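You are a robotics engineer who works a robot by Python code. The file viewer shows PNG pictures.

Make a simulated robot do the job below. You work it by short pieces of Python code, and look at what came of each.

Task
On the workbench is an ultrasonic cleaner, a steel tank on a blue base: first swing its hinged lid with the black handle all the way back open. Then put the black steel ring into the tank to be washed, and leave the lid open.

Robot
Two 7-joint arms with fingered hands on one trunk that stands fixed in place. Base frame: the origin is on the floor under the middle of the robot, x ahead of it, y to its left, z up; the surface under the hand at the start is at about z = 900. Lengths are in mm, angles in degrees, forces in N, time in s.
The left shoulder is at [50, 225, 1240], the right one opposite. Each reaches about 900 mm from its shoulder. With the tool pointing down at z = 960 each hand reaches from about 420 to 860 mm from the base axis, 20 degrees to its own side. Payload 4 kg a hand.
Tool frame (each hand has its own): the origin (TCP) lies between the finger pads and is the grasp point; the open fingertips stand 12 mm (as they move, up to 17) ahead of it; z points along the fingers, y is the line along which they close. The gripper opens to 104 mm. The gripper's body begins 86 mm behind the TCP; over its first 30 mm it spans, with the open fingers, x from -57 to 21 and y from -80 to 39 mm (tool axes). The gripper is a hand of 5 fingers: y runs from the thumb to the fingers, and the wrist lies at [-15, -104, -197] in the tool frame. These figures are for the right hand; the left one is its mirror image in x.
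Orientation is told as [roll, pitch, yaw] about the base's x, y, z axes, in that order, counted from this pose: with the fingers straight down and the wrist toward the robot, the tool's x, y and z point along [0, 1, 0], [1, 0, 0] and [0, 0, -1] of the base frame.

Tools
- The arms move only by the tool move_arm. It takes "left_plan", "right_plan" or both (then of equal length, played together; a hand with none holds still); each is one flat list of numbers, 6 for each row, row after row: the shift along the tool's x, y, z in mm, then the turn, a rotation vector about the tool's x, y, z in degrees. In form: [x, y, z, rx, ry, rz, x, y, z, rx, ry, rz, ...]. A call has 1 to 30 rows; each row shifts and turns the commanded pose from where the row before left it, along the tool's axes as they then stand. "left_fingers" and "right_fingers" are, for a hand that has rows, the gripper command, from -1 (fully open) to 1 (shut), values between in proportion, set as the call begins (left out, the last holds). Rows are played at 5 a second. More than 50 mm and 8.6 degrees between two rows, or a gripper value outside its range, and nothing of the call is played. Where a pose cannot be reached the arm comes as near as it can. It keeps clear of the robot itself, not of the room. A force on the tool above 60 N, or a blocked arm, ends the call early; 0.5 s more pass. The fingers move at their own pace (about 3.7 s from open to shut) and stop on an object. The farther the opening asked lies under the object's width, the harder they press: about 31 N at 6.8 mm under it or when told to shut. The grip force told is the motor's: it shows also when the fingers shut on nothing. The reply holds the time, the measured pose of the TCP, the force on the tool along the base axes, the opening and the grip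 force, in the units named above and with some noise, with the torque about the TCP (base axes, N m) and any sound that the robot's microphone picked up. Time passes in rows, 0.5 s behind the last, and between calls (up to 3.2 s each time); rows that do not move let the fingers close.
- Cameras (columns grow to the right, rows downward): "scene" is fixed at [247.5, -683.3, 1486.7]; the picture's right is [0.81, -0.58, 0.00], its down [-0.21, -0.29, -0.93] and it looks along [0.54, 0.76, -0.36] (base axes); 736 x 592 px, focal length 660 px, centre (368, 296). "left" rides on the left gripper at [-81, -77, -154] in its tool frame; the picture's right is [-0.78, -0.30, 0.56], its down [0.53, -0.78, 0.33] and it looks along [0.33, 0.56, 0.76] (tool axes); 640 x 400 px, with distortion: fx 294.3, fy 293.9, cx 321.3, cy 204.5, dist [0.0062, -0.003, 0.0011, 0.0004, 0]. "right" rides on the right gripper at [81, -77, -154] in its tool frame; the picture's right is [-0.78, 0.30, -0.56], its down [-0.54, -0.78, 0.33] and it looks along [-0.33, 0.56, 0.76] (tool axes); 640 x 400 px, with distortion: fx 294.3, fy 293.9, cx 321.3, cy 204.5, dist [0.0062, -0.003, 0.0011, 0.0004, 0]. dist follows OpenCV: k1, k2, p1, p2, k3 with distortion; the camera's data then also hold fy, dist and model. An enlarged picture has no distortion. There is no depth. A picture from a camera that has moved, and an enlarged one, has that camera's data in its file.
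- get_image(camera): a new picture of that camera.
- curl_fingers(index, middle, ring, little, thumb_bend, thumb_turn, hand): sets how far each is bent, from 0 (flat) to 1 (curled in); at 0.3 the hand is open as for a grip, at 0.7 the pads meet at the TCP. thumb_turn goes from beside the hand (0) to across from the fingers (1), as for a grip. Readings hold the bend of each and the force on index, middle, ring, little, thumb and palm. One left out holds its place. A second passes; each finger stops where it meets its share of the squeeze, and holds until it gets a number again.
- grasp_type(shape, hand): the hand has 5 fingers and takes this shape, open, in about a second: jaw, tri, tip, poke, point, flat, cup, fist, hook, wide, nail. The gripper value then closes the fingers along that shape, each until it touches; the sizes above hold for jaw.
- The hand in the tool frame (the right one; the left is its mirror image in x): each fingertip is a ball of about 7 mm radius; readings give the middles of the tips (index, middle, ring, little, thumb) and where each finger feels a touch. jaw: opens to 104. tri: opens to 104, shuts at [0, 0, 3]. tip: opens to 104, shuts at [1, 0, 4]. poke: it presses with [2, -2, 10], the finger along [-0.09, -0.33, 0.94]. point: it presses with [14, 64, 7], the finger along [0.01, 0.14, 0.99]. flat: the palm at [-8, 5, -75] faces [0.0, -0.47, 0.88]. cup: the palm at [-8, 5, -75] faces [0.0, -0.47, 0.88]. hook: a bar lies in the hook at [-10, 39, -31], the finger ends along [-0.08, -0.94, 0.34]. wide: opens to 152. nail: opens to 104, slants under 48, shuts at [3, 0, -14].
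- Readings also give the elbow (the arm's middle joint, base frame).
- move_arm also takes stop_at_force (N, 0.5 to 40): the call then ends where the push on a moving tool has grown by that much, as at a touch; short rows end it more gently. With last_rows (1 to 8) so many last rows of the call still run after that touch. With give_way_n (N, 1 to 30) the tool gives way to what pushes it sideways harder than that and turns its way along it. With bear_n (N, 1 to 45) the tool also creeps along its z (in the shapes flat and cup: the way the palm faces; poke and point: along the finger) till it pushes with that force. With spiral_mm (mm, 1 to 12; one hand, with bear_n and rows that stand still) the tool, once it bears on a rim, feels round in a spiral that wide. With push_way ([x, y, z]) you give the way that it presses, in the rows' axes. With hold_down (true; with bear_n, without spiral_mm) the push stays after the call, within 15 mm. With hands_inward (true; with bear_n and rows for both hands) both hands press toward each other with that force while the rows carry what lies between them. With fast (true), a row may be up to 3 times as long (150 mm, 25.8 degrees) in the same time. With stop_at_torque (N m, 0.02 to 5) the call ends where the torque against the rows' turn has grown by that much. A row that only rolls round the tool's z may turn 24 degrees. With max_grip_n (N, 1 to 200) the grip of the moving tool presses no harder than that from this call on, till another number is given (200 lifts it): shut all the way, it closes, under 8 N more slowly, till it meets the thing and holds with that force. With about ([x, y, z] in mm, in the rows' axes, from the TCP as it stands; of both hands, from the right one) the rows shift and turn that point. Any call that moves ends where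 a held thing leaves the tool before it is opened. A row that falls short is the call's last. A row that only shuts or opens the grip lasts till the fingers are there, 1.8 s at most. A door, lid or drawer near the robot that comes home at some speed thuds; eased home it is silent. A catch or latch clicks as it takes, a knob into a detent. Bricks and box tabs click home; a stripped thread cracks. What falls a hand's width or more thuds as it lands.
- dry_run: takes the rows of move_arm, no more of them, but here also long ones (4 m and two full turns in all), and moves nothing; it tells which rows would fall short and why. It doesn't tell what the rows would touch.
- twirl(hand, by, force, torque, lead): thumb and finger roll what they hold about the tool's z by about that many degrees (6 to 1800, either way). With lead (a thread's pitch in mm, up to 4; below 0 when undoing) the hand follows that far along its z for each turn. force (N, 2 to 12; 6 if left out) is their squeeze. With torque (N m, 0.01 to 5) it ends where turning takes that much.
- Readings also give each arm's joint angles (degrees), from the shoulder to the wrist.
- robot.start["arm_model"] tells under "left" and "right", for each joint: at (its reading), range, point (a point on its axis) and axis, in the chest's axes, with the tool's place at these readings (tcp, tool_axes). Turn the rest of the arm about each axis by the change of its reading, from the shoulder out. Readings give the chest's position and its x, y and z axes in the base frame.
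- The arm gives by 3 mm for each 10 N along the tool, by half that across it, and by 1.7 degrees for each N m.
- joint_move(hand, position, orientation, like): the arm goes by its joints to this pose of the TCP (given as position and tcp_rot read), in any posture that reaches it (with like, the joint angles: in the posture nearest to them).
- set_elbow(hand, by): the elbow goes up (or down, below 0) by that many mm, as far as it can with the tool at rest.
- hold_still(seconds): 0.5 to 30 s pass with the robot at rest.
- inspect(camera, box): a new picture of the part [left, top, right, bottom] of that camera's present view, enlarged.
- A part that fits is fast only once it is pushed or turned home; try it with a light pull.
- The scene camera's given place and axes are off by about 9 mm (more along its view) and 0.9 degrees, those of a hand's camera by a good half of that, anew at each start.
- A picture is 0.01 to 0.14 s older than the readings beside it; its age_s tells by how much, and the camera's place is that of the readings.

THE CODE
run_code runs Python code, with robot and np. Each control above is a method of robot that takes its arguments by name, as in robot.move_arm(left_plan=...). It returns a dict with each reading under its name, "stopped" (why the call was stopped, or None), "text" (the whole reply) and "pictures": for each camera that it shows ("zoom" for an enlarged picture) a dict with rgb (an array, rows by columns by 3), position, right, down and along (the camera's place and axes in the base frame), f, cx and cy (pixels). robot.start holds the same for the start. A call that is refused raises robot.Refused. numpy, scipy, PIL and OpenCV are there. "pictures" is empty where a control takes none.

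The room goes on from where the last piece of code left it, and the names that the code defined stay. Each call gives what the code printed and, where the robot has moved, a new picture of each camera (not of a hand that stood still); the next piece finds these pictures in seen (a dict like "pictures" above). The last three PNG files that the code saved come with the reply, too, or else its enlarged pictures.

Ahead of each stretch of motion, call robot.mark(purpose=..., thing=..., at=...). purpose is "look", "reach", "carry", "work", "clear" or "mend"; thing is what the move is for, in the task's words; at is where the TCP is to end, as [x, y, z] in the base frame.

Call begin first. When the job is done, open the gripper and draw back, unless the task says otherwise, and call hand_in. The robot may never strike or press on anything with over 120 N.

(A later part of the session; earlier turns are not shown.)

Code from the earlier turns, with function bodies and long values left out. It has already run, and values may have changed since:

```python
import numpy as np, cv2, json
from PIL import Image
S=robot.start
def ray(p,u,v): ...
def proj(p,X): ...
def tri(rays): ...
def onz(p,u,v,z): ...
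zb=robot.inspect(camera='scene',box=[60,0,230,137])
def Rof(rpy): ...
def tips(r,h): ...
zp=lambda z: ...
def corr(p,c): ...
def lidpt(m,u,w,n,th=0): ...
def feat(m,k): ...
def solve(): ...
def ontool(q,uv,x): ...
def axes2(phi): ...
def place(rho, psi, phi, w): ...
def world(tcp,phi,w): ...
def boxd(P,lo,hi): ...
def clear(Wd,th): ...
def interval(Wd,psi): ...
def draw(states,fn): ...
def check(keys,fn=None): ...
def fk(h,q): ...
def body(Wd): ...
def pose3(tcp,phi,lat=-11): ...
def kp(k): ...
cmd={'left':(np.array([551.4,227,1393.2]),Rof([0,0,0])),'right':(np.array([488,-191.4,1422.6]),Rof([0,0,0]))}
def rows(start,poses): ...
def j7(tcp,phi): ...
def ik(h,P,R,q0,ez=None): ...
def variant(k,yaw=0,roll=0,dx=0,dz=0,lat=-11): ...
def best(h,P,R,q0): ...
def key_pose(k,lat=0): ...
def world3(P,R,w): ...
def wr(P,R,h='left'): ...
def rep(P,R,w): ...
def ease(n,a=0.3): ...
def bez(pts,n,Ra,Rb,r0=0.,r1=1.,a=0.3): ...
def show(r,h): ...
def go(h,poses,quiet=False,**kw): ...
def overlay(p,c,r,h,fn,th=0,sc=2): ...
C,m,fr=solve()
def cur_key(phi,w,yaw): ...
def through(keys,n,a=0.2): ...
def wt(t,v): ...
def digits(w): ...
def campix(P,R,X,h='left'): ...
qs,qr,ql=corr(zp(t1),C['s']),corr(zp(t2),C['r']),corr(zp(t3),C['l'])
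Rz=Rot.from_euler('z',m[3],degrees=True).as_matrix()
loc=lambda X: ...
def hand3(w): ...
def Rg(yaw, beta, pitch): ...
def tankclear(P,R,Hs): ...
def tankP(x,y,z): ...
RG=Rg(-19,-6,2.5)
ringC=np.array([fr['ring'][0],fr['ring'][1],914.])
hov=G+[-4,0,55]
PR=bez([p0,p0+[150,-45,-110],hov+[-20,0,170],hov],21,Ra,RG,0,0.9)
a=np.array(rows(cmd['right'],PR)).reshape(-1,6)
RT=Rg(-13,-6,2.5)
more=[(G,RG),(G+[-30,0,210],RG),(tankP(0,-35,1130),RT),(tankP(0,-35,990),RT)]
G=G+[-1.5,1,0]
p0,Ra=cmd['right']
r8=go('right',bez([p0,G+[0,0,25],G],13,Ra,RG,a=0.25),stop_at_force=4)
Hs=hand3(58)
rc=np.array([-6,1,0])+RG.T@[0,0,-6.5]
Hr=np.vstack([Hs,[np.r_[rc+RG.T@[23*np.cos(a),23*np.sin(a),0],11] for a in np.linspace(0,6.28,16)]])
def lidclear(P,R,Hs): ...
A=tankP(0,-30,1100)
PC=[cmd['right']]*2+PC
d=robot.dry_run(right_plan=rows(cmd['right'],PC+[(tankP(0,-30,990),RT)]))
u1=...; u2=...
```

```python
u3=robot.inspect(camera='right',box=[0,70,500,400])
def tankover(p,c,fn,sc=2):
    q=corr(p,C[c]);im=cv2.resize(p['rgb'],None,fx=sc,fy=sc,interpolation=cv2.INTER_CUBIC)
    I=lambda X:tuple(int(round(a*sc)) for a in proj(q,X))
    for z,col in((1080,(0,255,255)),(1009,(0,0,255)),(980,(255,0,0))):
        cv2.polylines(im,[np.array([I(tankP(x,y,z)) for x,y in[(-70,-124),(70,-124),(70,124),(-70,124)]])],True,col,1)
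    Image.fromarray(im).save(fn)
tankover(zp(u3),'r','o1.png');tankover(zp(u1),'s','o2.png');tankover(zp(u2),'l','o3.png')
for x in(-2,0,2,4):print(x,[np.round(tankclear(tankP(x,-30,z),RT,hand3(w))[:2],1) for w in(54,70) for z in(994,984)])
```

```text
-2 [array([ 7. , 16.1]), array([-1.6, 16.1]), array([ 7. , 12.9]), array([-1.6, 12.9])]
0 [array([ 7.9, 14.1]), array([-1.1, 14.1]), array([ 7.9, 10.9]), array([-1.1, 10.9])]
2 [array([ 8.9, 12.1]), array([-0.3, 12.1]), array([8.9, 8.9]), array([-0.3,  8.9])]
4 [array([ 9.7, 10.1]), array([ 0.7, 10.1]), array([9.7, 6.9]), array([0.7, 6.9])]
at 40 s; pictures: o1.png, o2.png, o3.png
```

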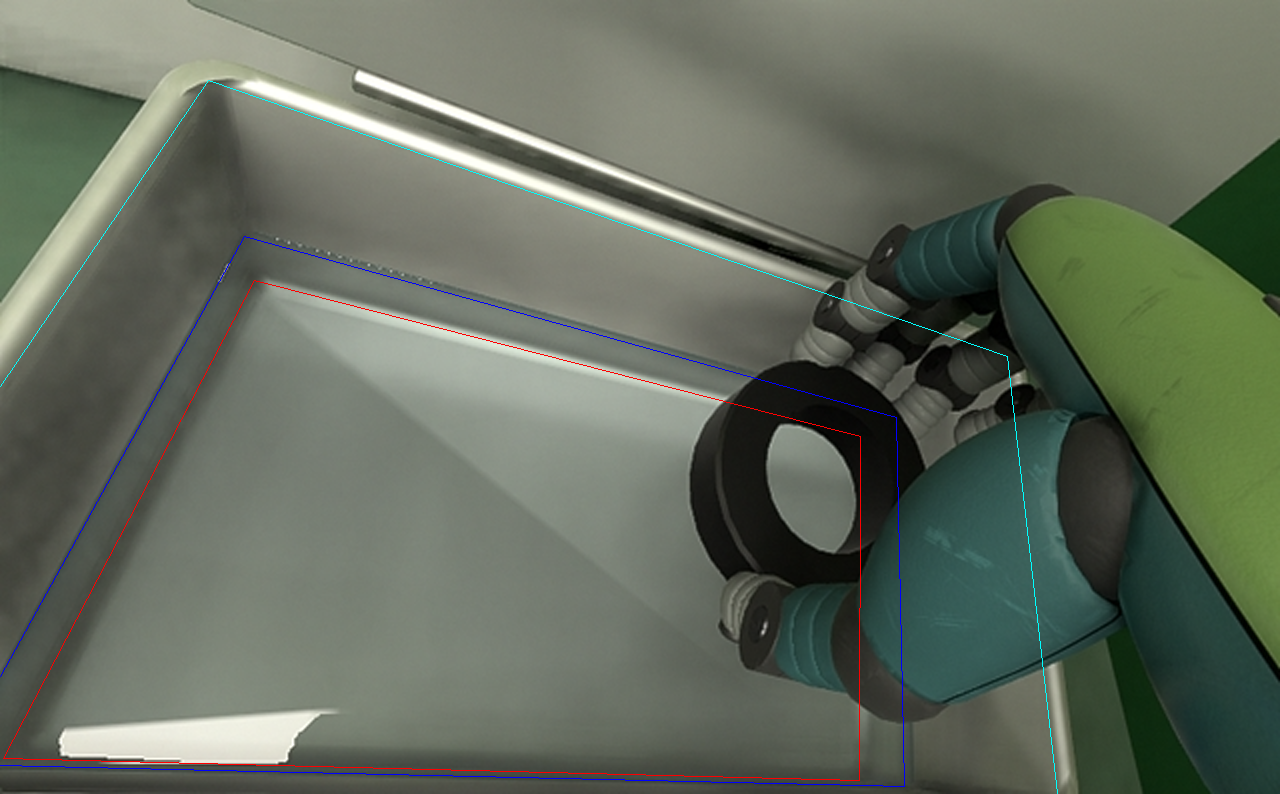

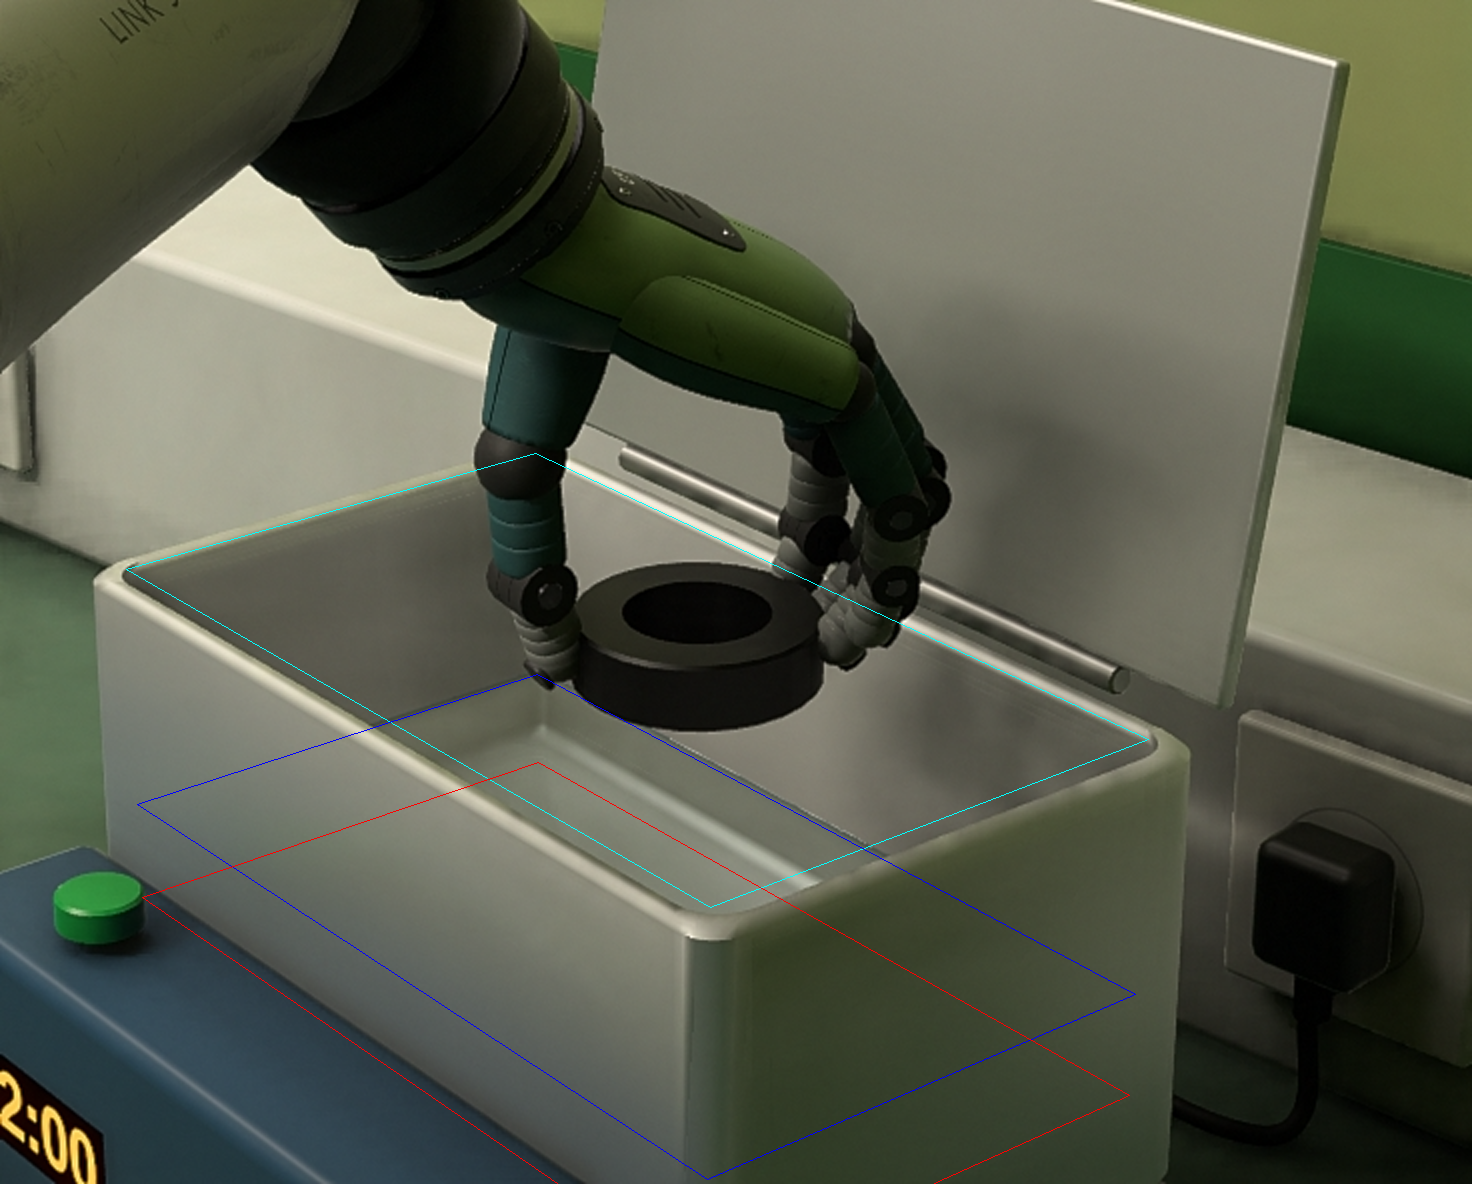

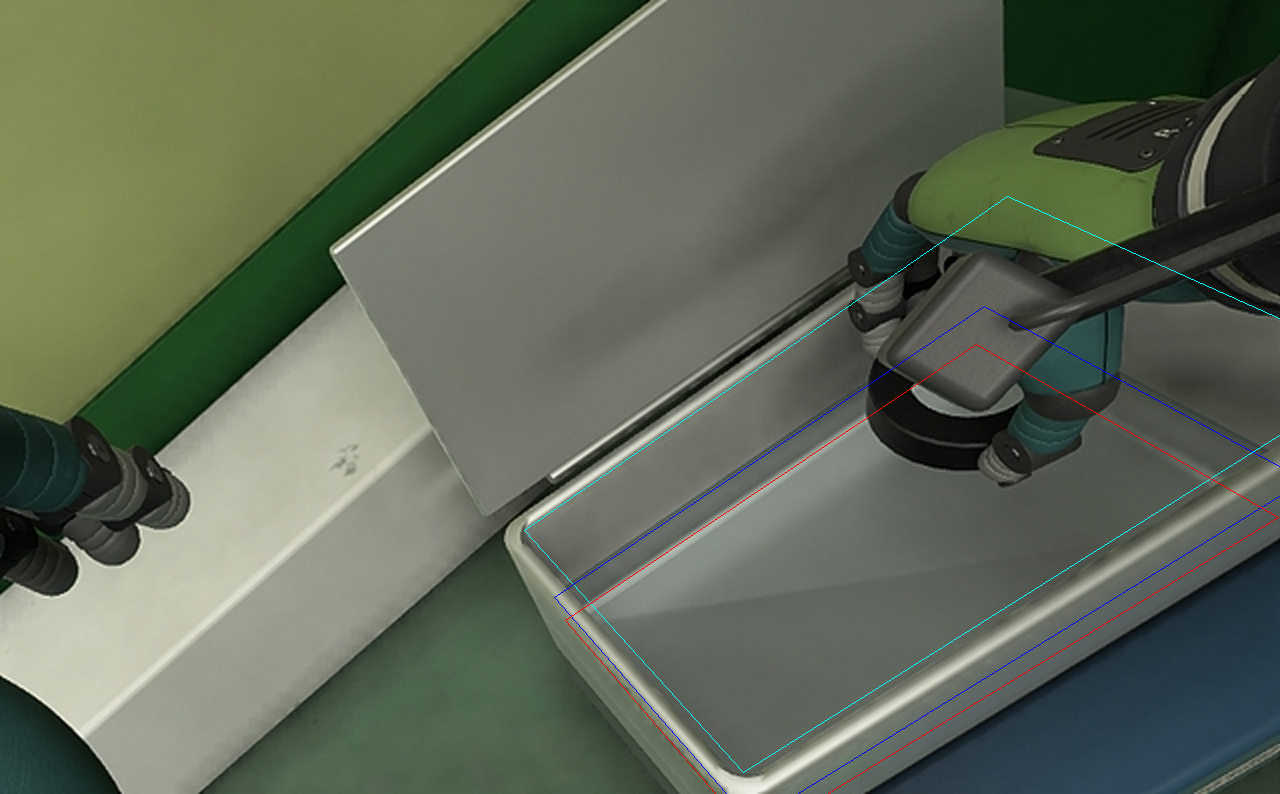

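```python
zs=list(1100-np.cumsum([3,5]+[7.5]*9+[5,4,2.5]));zs+=list(zs[-1]-1.5*np.arange(1,17))
PD=[(tankP(min(1,(1100-z)/60),-30,z),RT) for z in zs];print(len(PD),zs[13],zs[-1])
robot.mark(purpose='carry',thing='black steel ring',at=[float(x) for x in tankP(1,-30,998)])
r11=go('right',PD,stop_at_force=3)
u1=robot.inspect(camera='scene',box=[270,240,520,441]);u2=robot.inspect(camera='left',box=[400,60,640,280])
```

```text
30 1013.0 989.0
stopped: None
clock: 47.4
right_position: [790.2, 20.5, 987.5]
right_tcp_rot: [5.9, -2.7, -13.0]
right_ft_force: [-0.1, 0.0, -2.1]
right_ft_torque: [-0.01, -0.03, -0.02]
right_width: 50.3
right_finger_force: 16.3
right_shape: jaw
right_bend: [0.5, 0.48, 0.53, 0.55, 0.52, 1.0]
right_finger forces: [8.1, 5.9, 2.3, 0.0, 16.1, 0.1]
right_fingertips: [[6.9, 32.9, 4.1], [-10.9, 35.1, 4.1], [-27.3, 28.5, -0.2], [-43.3, 29.5, -12.0], [1.6, -34.3, 3.4]]
right_touch: [[5.0, 29.3, 4.2], [-10.5, 30.7, 4.3], [-24.5, 26.3, 0.2], -, [1.0, -29.7, 2.6]]
right_joint angles: [86.8, -6.8, -99.9, 29.2, 65.2, -54.8, 62.8]
right_elbow: [393.8, -162.8, 1218.4]
right joints allow a turn about the tool's z of: [10.0, -50.0]
aim [790.9  20.6 989. ] [  6.   -2.5 -13. ]
at 47 s; pictures: scene, right, 090_zoom.png, 091_zoom.png
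```

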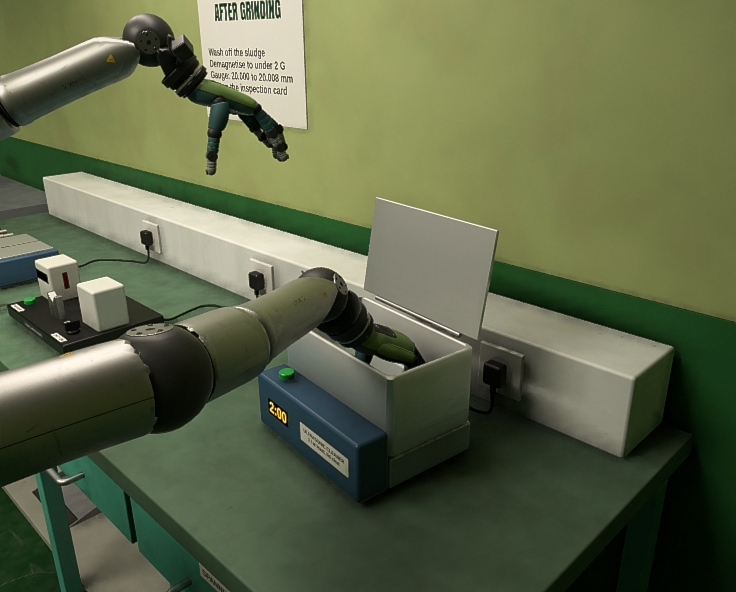

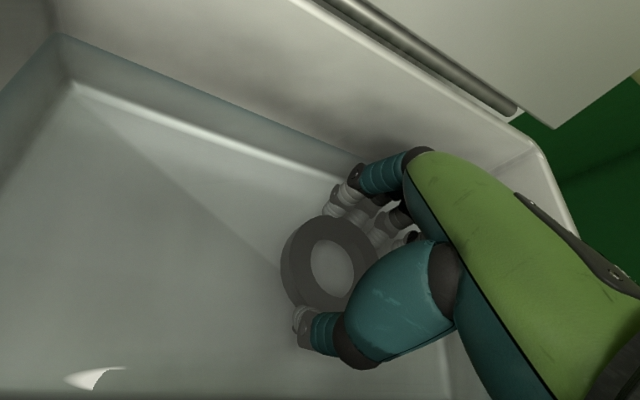

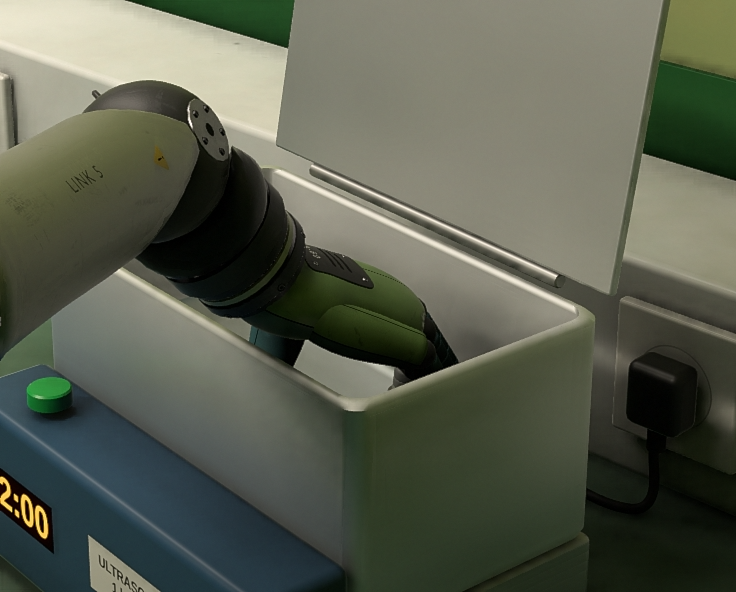

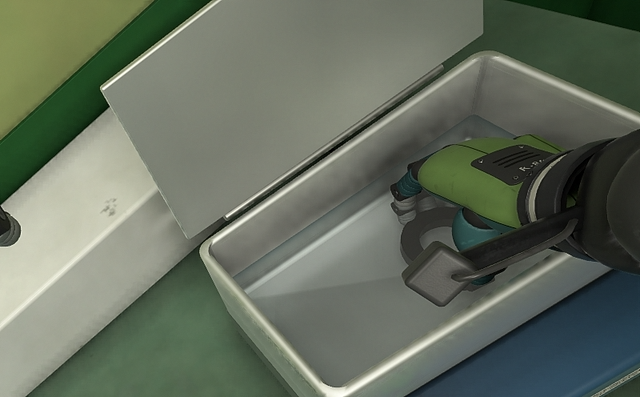

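```python
def refr(q,u,v,zw=1009.,n=1.333):
    o,d=ray(q,u,v);o=o+d*(zw-o[2])/d[2];h=d[:2]/n;return o,np.r_[h,-np.sqrt(1-h@h)]
qq=corr(seen['right'],C['r'])
rs=[refr(qs,261,463),refr(qr,241,133),refr(corr(zp(u3),C['r']),265/2,290/2),refr(qq,73,83)]
X,e=tri(rs);print('floor fillet corner',loc(X),e)
# outer bottom edge of the steel tank
q=corr(zp(u1),C['s']);o,d=ray(q,586,530);c=tankP(77,-131,0);t=((c-o)[:2]@d[:2])/(d[:2]@d[:2]);print('tank outside bottom',o+t*d)
q=corr(zp(zb),C['s']);Rr=Rof(S['left_tcp_rot']);pr=np.array(S['left_position'])
for uv in[(60,118),(100,140),(120,140),(140,165),(165,178),(190,188),(230,203),(350,250),(420,275)]:print(uv,ontool(q,uv,15),ontool(q,uv,30))
u4=robot.inspect(camera='scene',box=[300,300,423,399]);u5=robot.inspect(camera='left',box=[533,135,640,225])
for z,n in((u4,'o1.png'),(u5,'o2.png')):
    im=cv2.resize(zp(z)['rgb'],None,fx=2,fy=2,interpolation=cv2.INTER_CUBIC);Image.fromarray((255*(im/255.)**0.6).astype(np.uint8)).save(n)
```

```text
floor fillet corner [-18.  119.6 975. ] [1.4, 1.7, 2.1, 0.6]
tank outside bottom [872.  -79.1 956.5]
(60, 118) [  15.   -83.6 -114.9] [  30.   -80.1 -115.1]
(100, 140) [  15.   -73.5 -109. ] [  30.   -69.8 -109.2]
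(120, 140) [  15.   -68.  -109.1] [  30.   -64.1 -109.2]
(140, 165) [  15.   -63.4 -102.3] [  30.   -59.5 -102.3]
(165, 178) [ 15.  -56.8 -98.7] [ 30.  -52.8 -98.7]
(190, 188) [ 15.  -50.  -95.9] [ 30.  -45.9 -95.8]
(230, 203) [ 15.  -39.  -91.6] [ 30.  -34.8 -91.5]
(350, 250) [ 15.   -4.9 -77.8] [ 30.   -0.1 -77.5]
(420, 275) [ 15.   16.  -70.1] [ 30.   21.2 -69.7]
at 47 s; pictures: o1.png, o2.png
```

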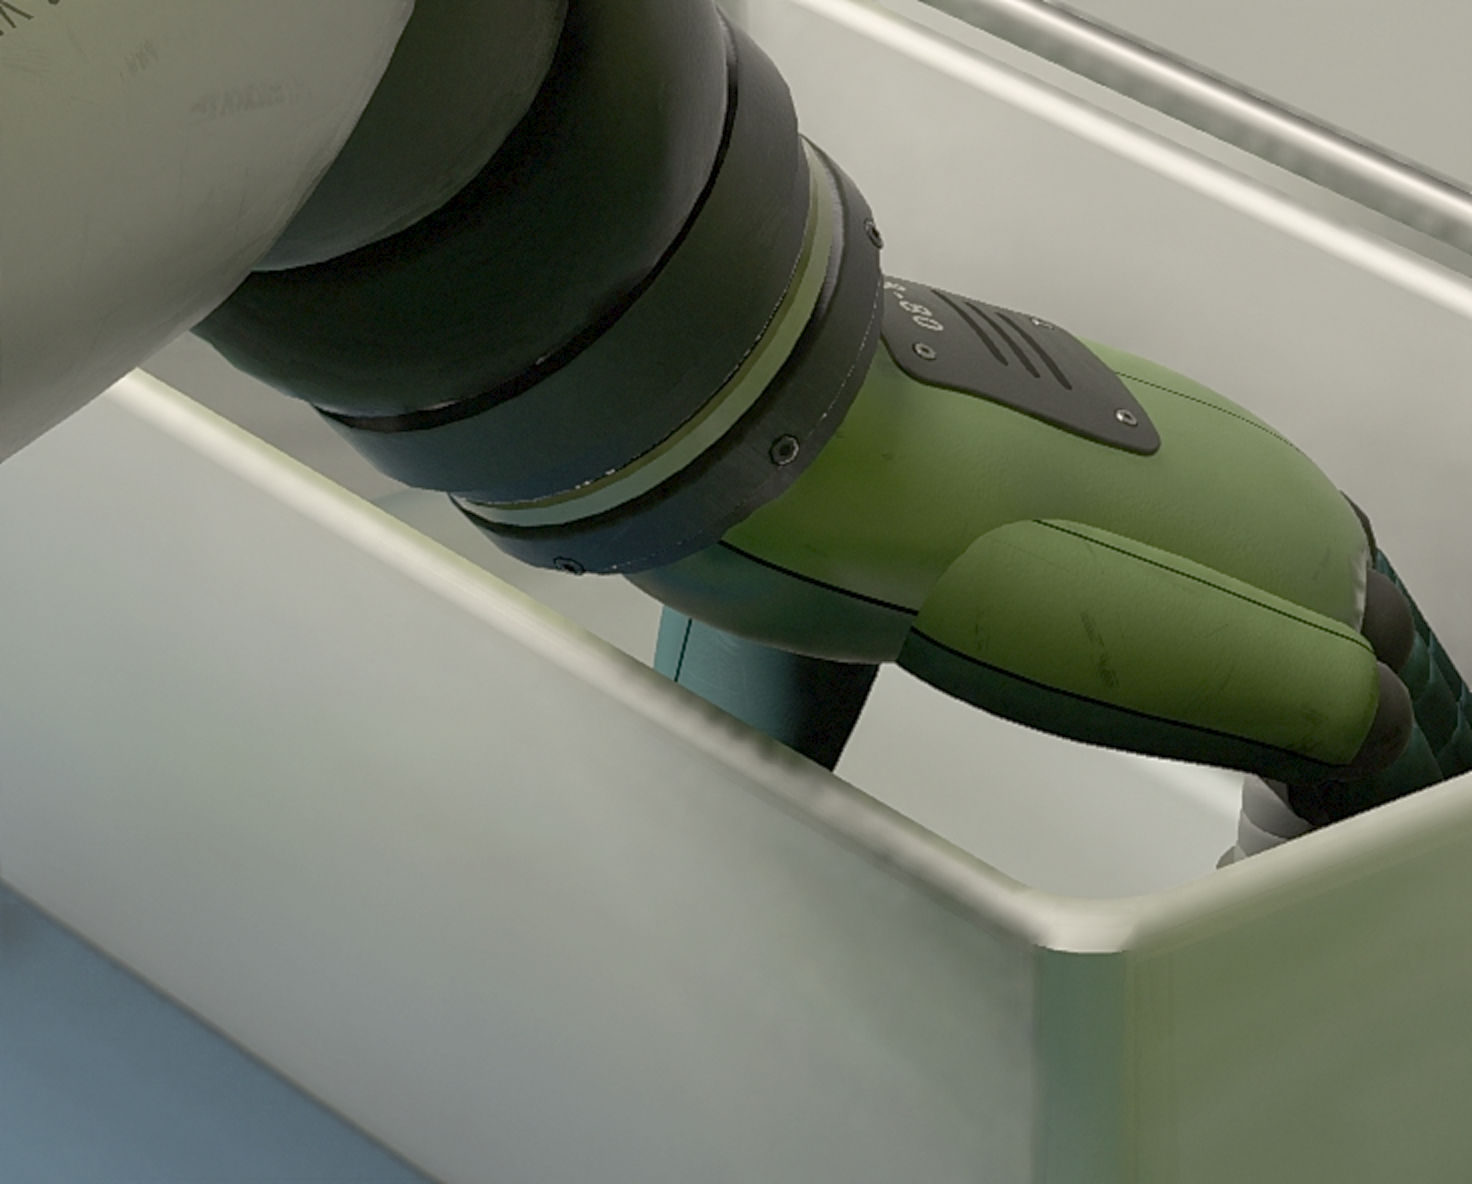

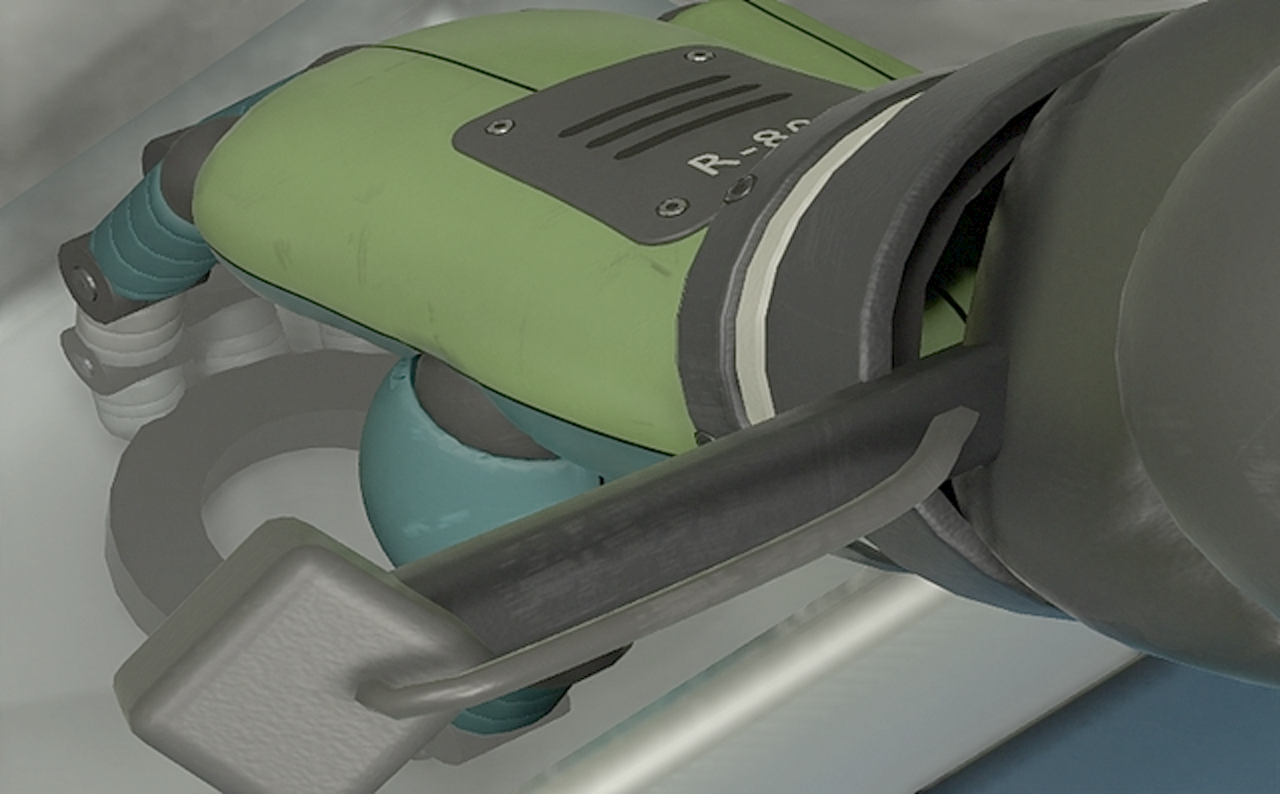

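```python
PD=[(tankP(1+3*min(1,i/5),-30,989-i),Rg(-13,-6,2.5-1.0*min(1,i/7))) for i in range(1,12)]
print(wr(*PD[-1],'right'))
robot.mark(purpose='carry',thing='black steel ring',at=[float(x) for x in tankP(4,-30,984)])
r12=go('right',PD,stop_at_force=2.5)
u4=robot.inspect(camera='scene',box=[300,300,423,399]);u5=robot.inspect(camera='right',box=[200,130,480,380])
```

```text
675.6252318902071
stopped: stopped in row 9 (right hand): the force on the tool changed by as much as was asked; the commanded pose now lies on the row's line, as far along as the tool got
clock: 49.8
right_position: [792.9, 21.6, 983.0]
right_tcp_rot: [5.8, -1.6, -13.0]
right_ft_force: [0.8, 0.5, -1.0]
right_ft_torque: [-0.06, -0.04, 0.01]
right_width: 50.3
right_finger_force: 16.2
right_shape: jaw
right_bend: [0.5, 0.48, 0.53, 0.55, 0.52, 1.0]
right_finger forces: [8.2, 6.1, 2.3, 0.1, 16.5, 0.0]
right_fingertips: [[6.9, 32.9, 4.1], [-10.9, 35.1, 4.1], [-27.3, 28.5, -0.2], [-43.3, 29.5, -12.0], [1.6, -34.3, 3.4]]
right_touch: [[5.9, 29.0, 3.4], [-9.7, 30.5, 4.3], [-23.8, 24.8, -0.2], -, [1.3, -29.5, 3.3]]
right_joint angles: [85.7, -9.7, -98.3, 22.6, 66.9, -54.1, 57.9]
right_elbow: [390.9, -144.0, 1209.5]
right joints allow a turn about the tool's z of: [0.0, -40.0]
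stopped in row 9 (right hand): the force on the tool changed by as much as was asked; the commanded pose now lies on the row's line, as far along as the tool got
aim [793.9  20.7 978. ] [  6.   -1.5 -13. ]
at 50 s; pictures: scene, right, 096_zoom.png, 097_zoom.png
```

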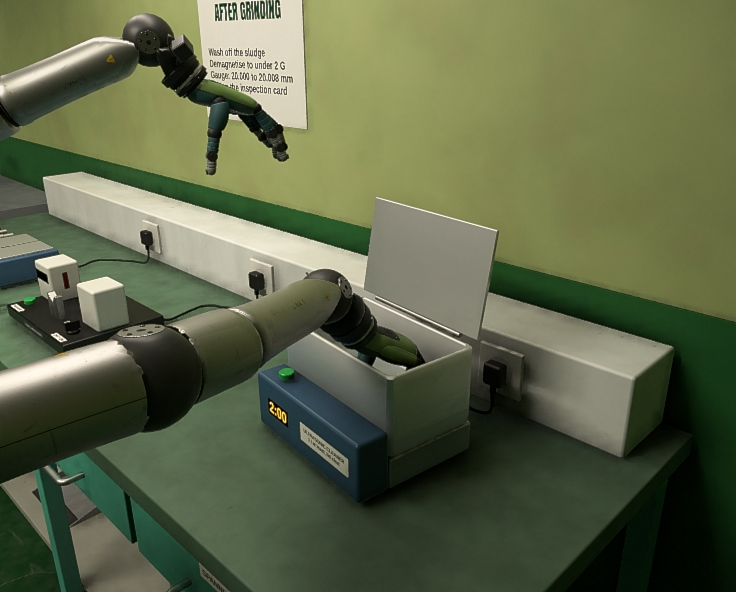

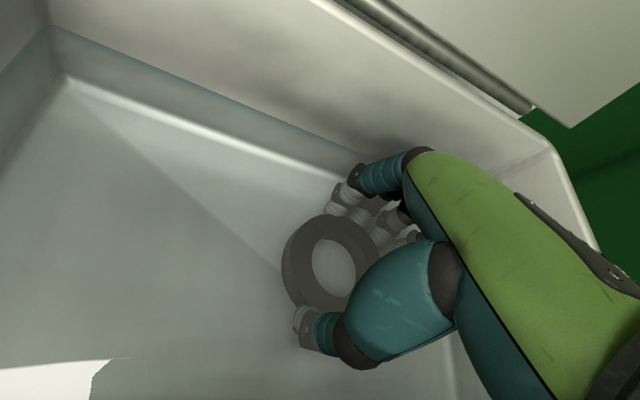

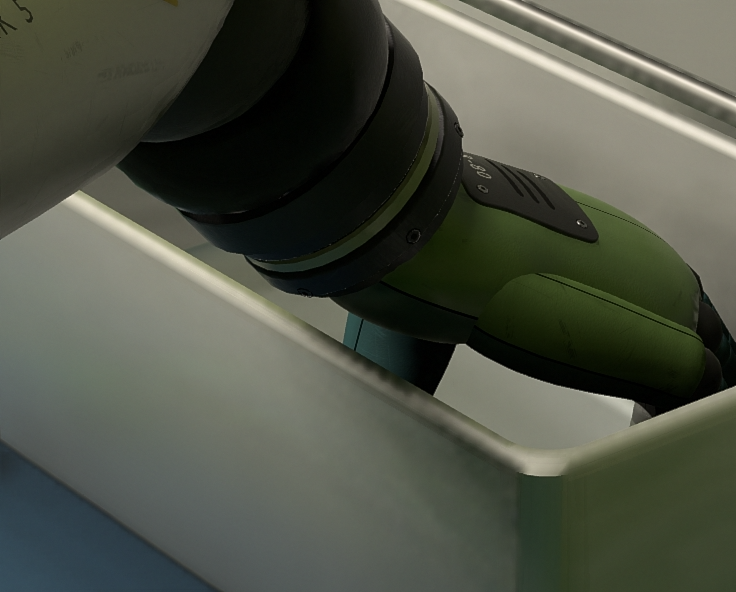

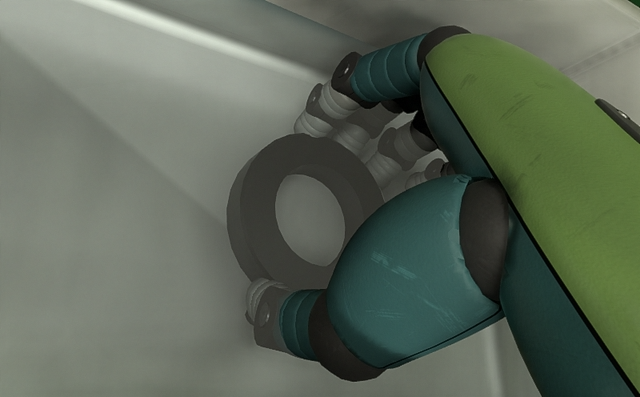

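```python
p0,Ra=cmd['right'];endp=np.array([690,-190,1230.]);Re=Rof([0,-4,0])
PU=[cmd['right']]*3+bez([p0,p0+[-2,0,110],p0+[-2,0,190],p0+[-15,-25,235],endp],19,Ra,Re,0.4,1.0,a=0.35)
print([(round(p[0][2]),round(tankclear(*p,hand3(68))[1:].min()),round(tankclear(*p,hand3(68))[0]),round(lidclear(*p,hand3(68)))) for p in PU])
d=robot.dry_run(right_plan=rows(cmd['right'],PU));print(d['text'])
if d['text'].startswith('every row'):
    robot.mark(purpose='clear',thing='black steel ring',at=[float(x) for x in endp])
    r13=go('right',PU,right_fingers=1-2*68/104)
    v1=robot.inspect(camera='scene',box=[230,180,630,502]);v2=robot.inspect(camera='left',box=[400,60,640,280])
    overlay(zp(v1),'s',None,'left','o1.png',th=100,sc=1);Image.fromarray(zp(v2)['rgb']).save('o2.png')
```

```text
[(983, 8, 1, 41), (983, 8, 1, 41), (983, 8, 1, 41), (987, 8, 5, 40), (998, 8, 13, 36), (1015, 8, 13, 28), (1036, 9, 15, 20), (1062, 13, 15, 22), (1089, 22, 21, 28), (1117, 39, 35, 35), (1144, 64, 56, 44), (1168, 85, 78, 55), (1188, 100, 95, 67), (1201, 111, 109, 81), (1211, 119, 118, 94), (1218, 127, 127, 110), (1223, 138, 138, 128), (1226, 148, 150, 145), (1228, 157, 158, 161), (1229, 165, 166, 174), (1230, 171, 171, 183), (1230, 173, 173, 186)]
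every row is in reach
right fingertips at the last pose, as now bent (base frame): [[723.0, -185.0, 1227.0], [725.0, -203.0, 1227.0], [719.0, -220.0, 1230.0], [718.0, -235.0, 1242.0], [656.0, -191.0, 1223.0]]
stopped: None
clock: 55.1
right_position: [690.6, -192.1, 1228.8]
right_tcp_rot: [0.3, -3.9, -0.4]
right_ft_force: [-0.1, 0.4, 0.2]
right_ft_torque: [-0.02, 0.0, -0.03]
right_width: 69.9
right_finger_force: 0.1
right_shape: jaw
right_bend: [0.44, 0.44, 0.44, 0.44, 0.43, 0.99]
right_finger forces: [0.0, 0.0, 0.0, 0.1, 0.1, 0.1]
right_fingertips: [[6.0, 40.7, 4.5], [-10.1, 42.0, 3.8], [-28.0, 41.5, -0.2], [-43.2, 42.3, -13.3], [-0.2, -42.3, 3.0]]
right_joint angles: [109.0, 36.1, -90.2, 78.4, 74.9, -73.7, 44.9]
right_elbow: [330.4, -416.1, 1337.3]
right joints allow a turn about the tool's z of: [100.0, -90.0]
aim [ 690. -190. 1230.] [-0. -4. -0.]
at 55 s; pictures: scene, right, o1.png, o2.png
```

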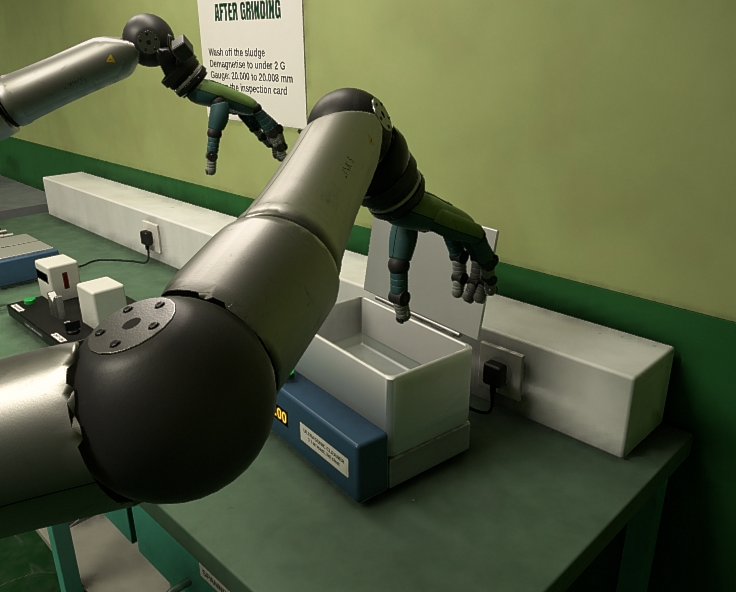

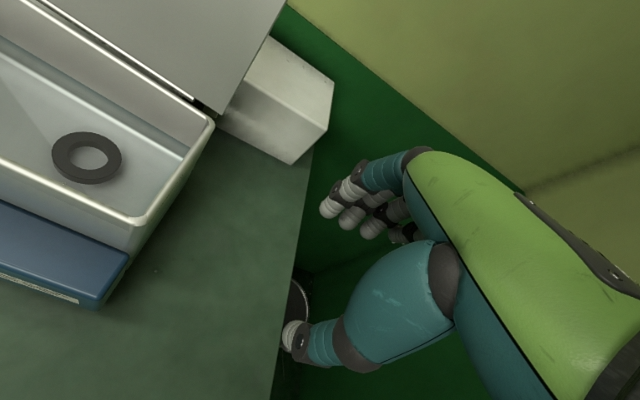

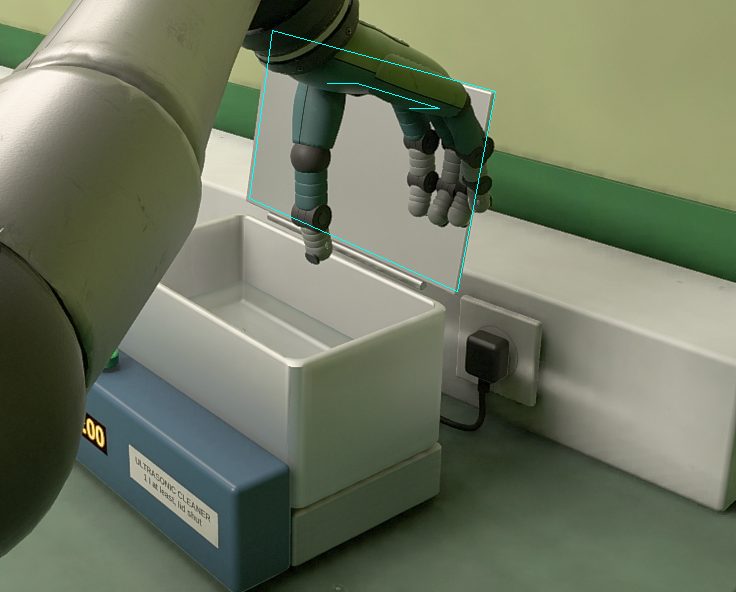

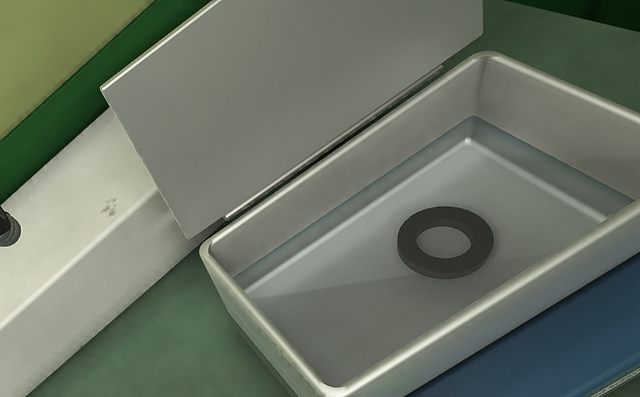

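```python
robot.inspect(camera='right',box=[100,230,290,349]);robot.inspect(camera='scene',box=[370,460,550,590])
```

```text
at 55 s; pictures: 104_zoom.png, 105_zoom.png
```

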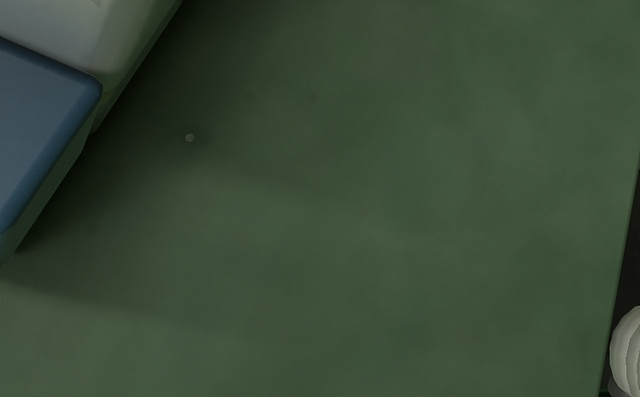

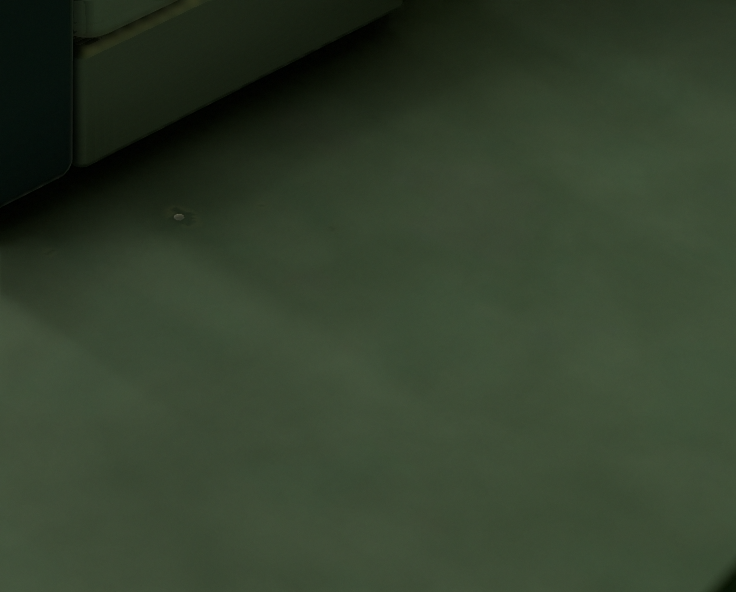

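Request:
hand_in()

```text
Handed in.
```

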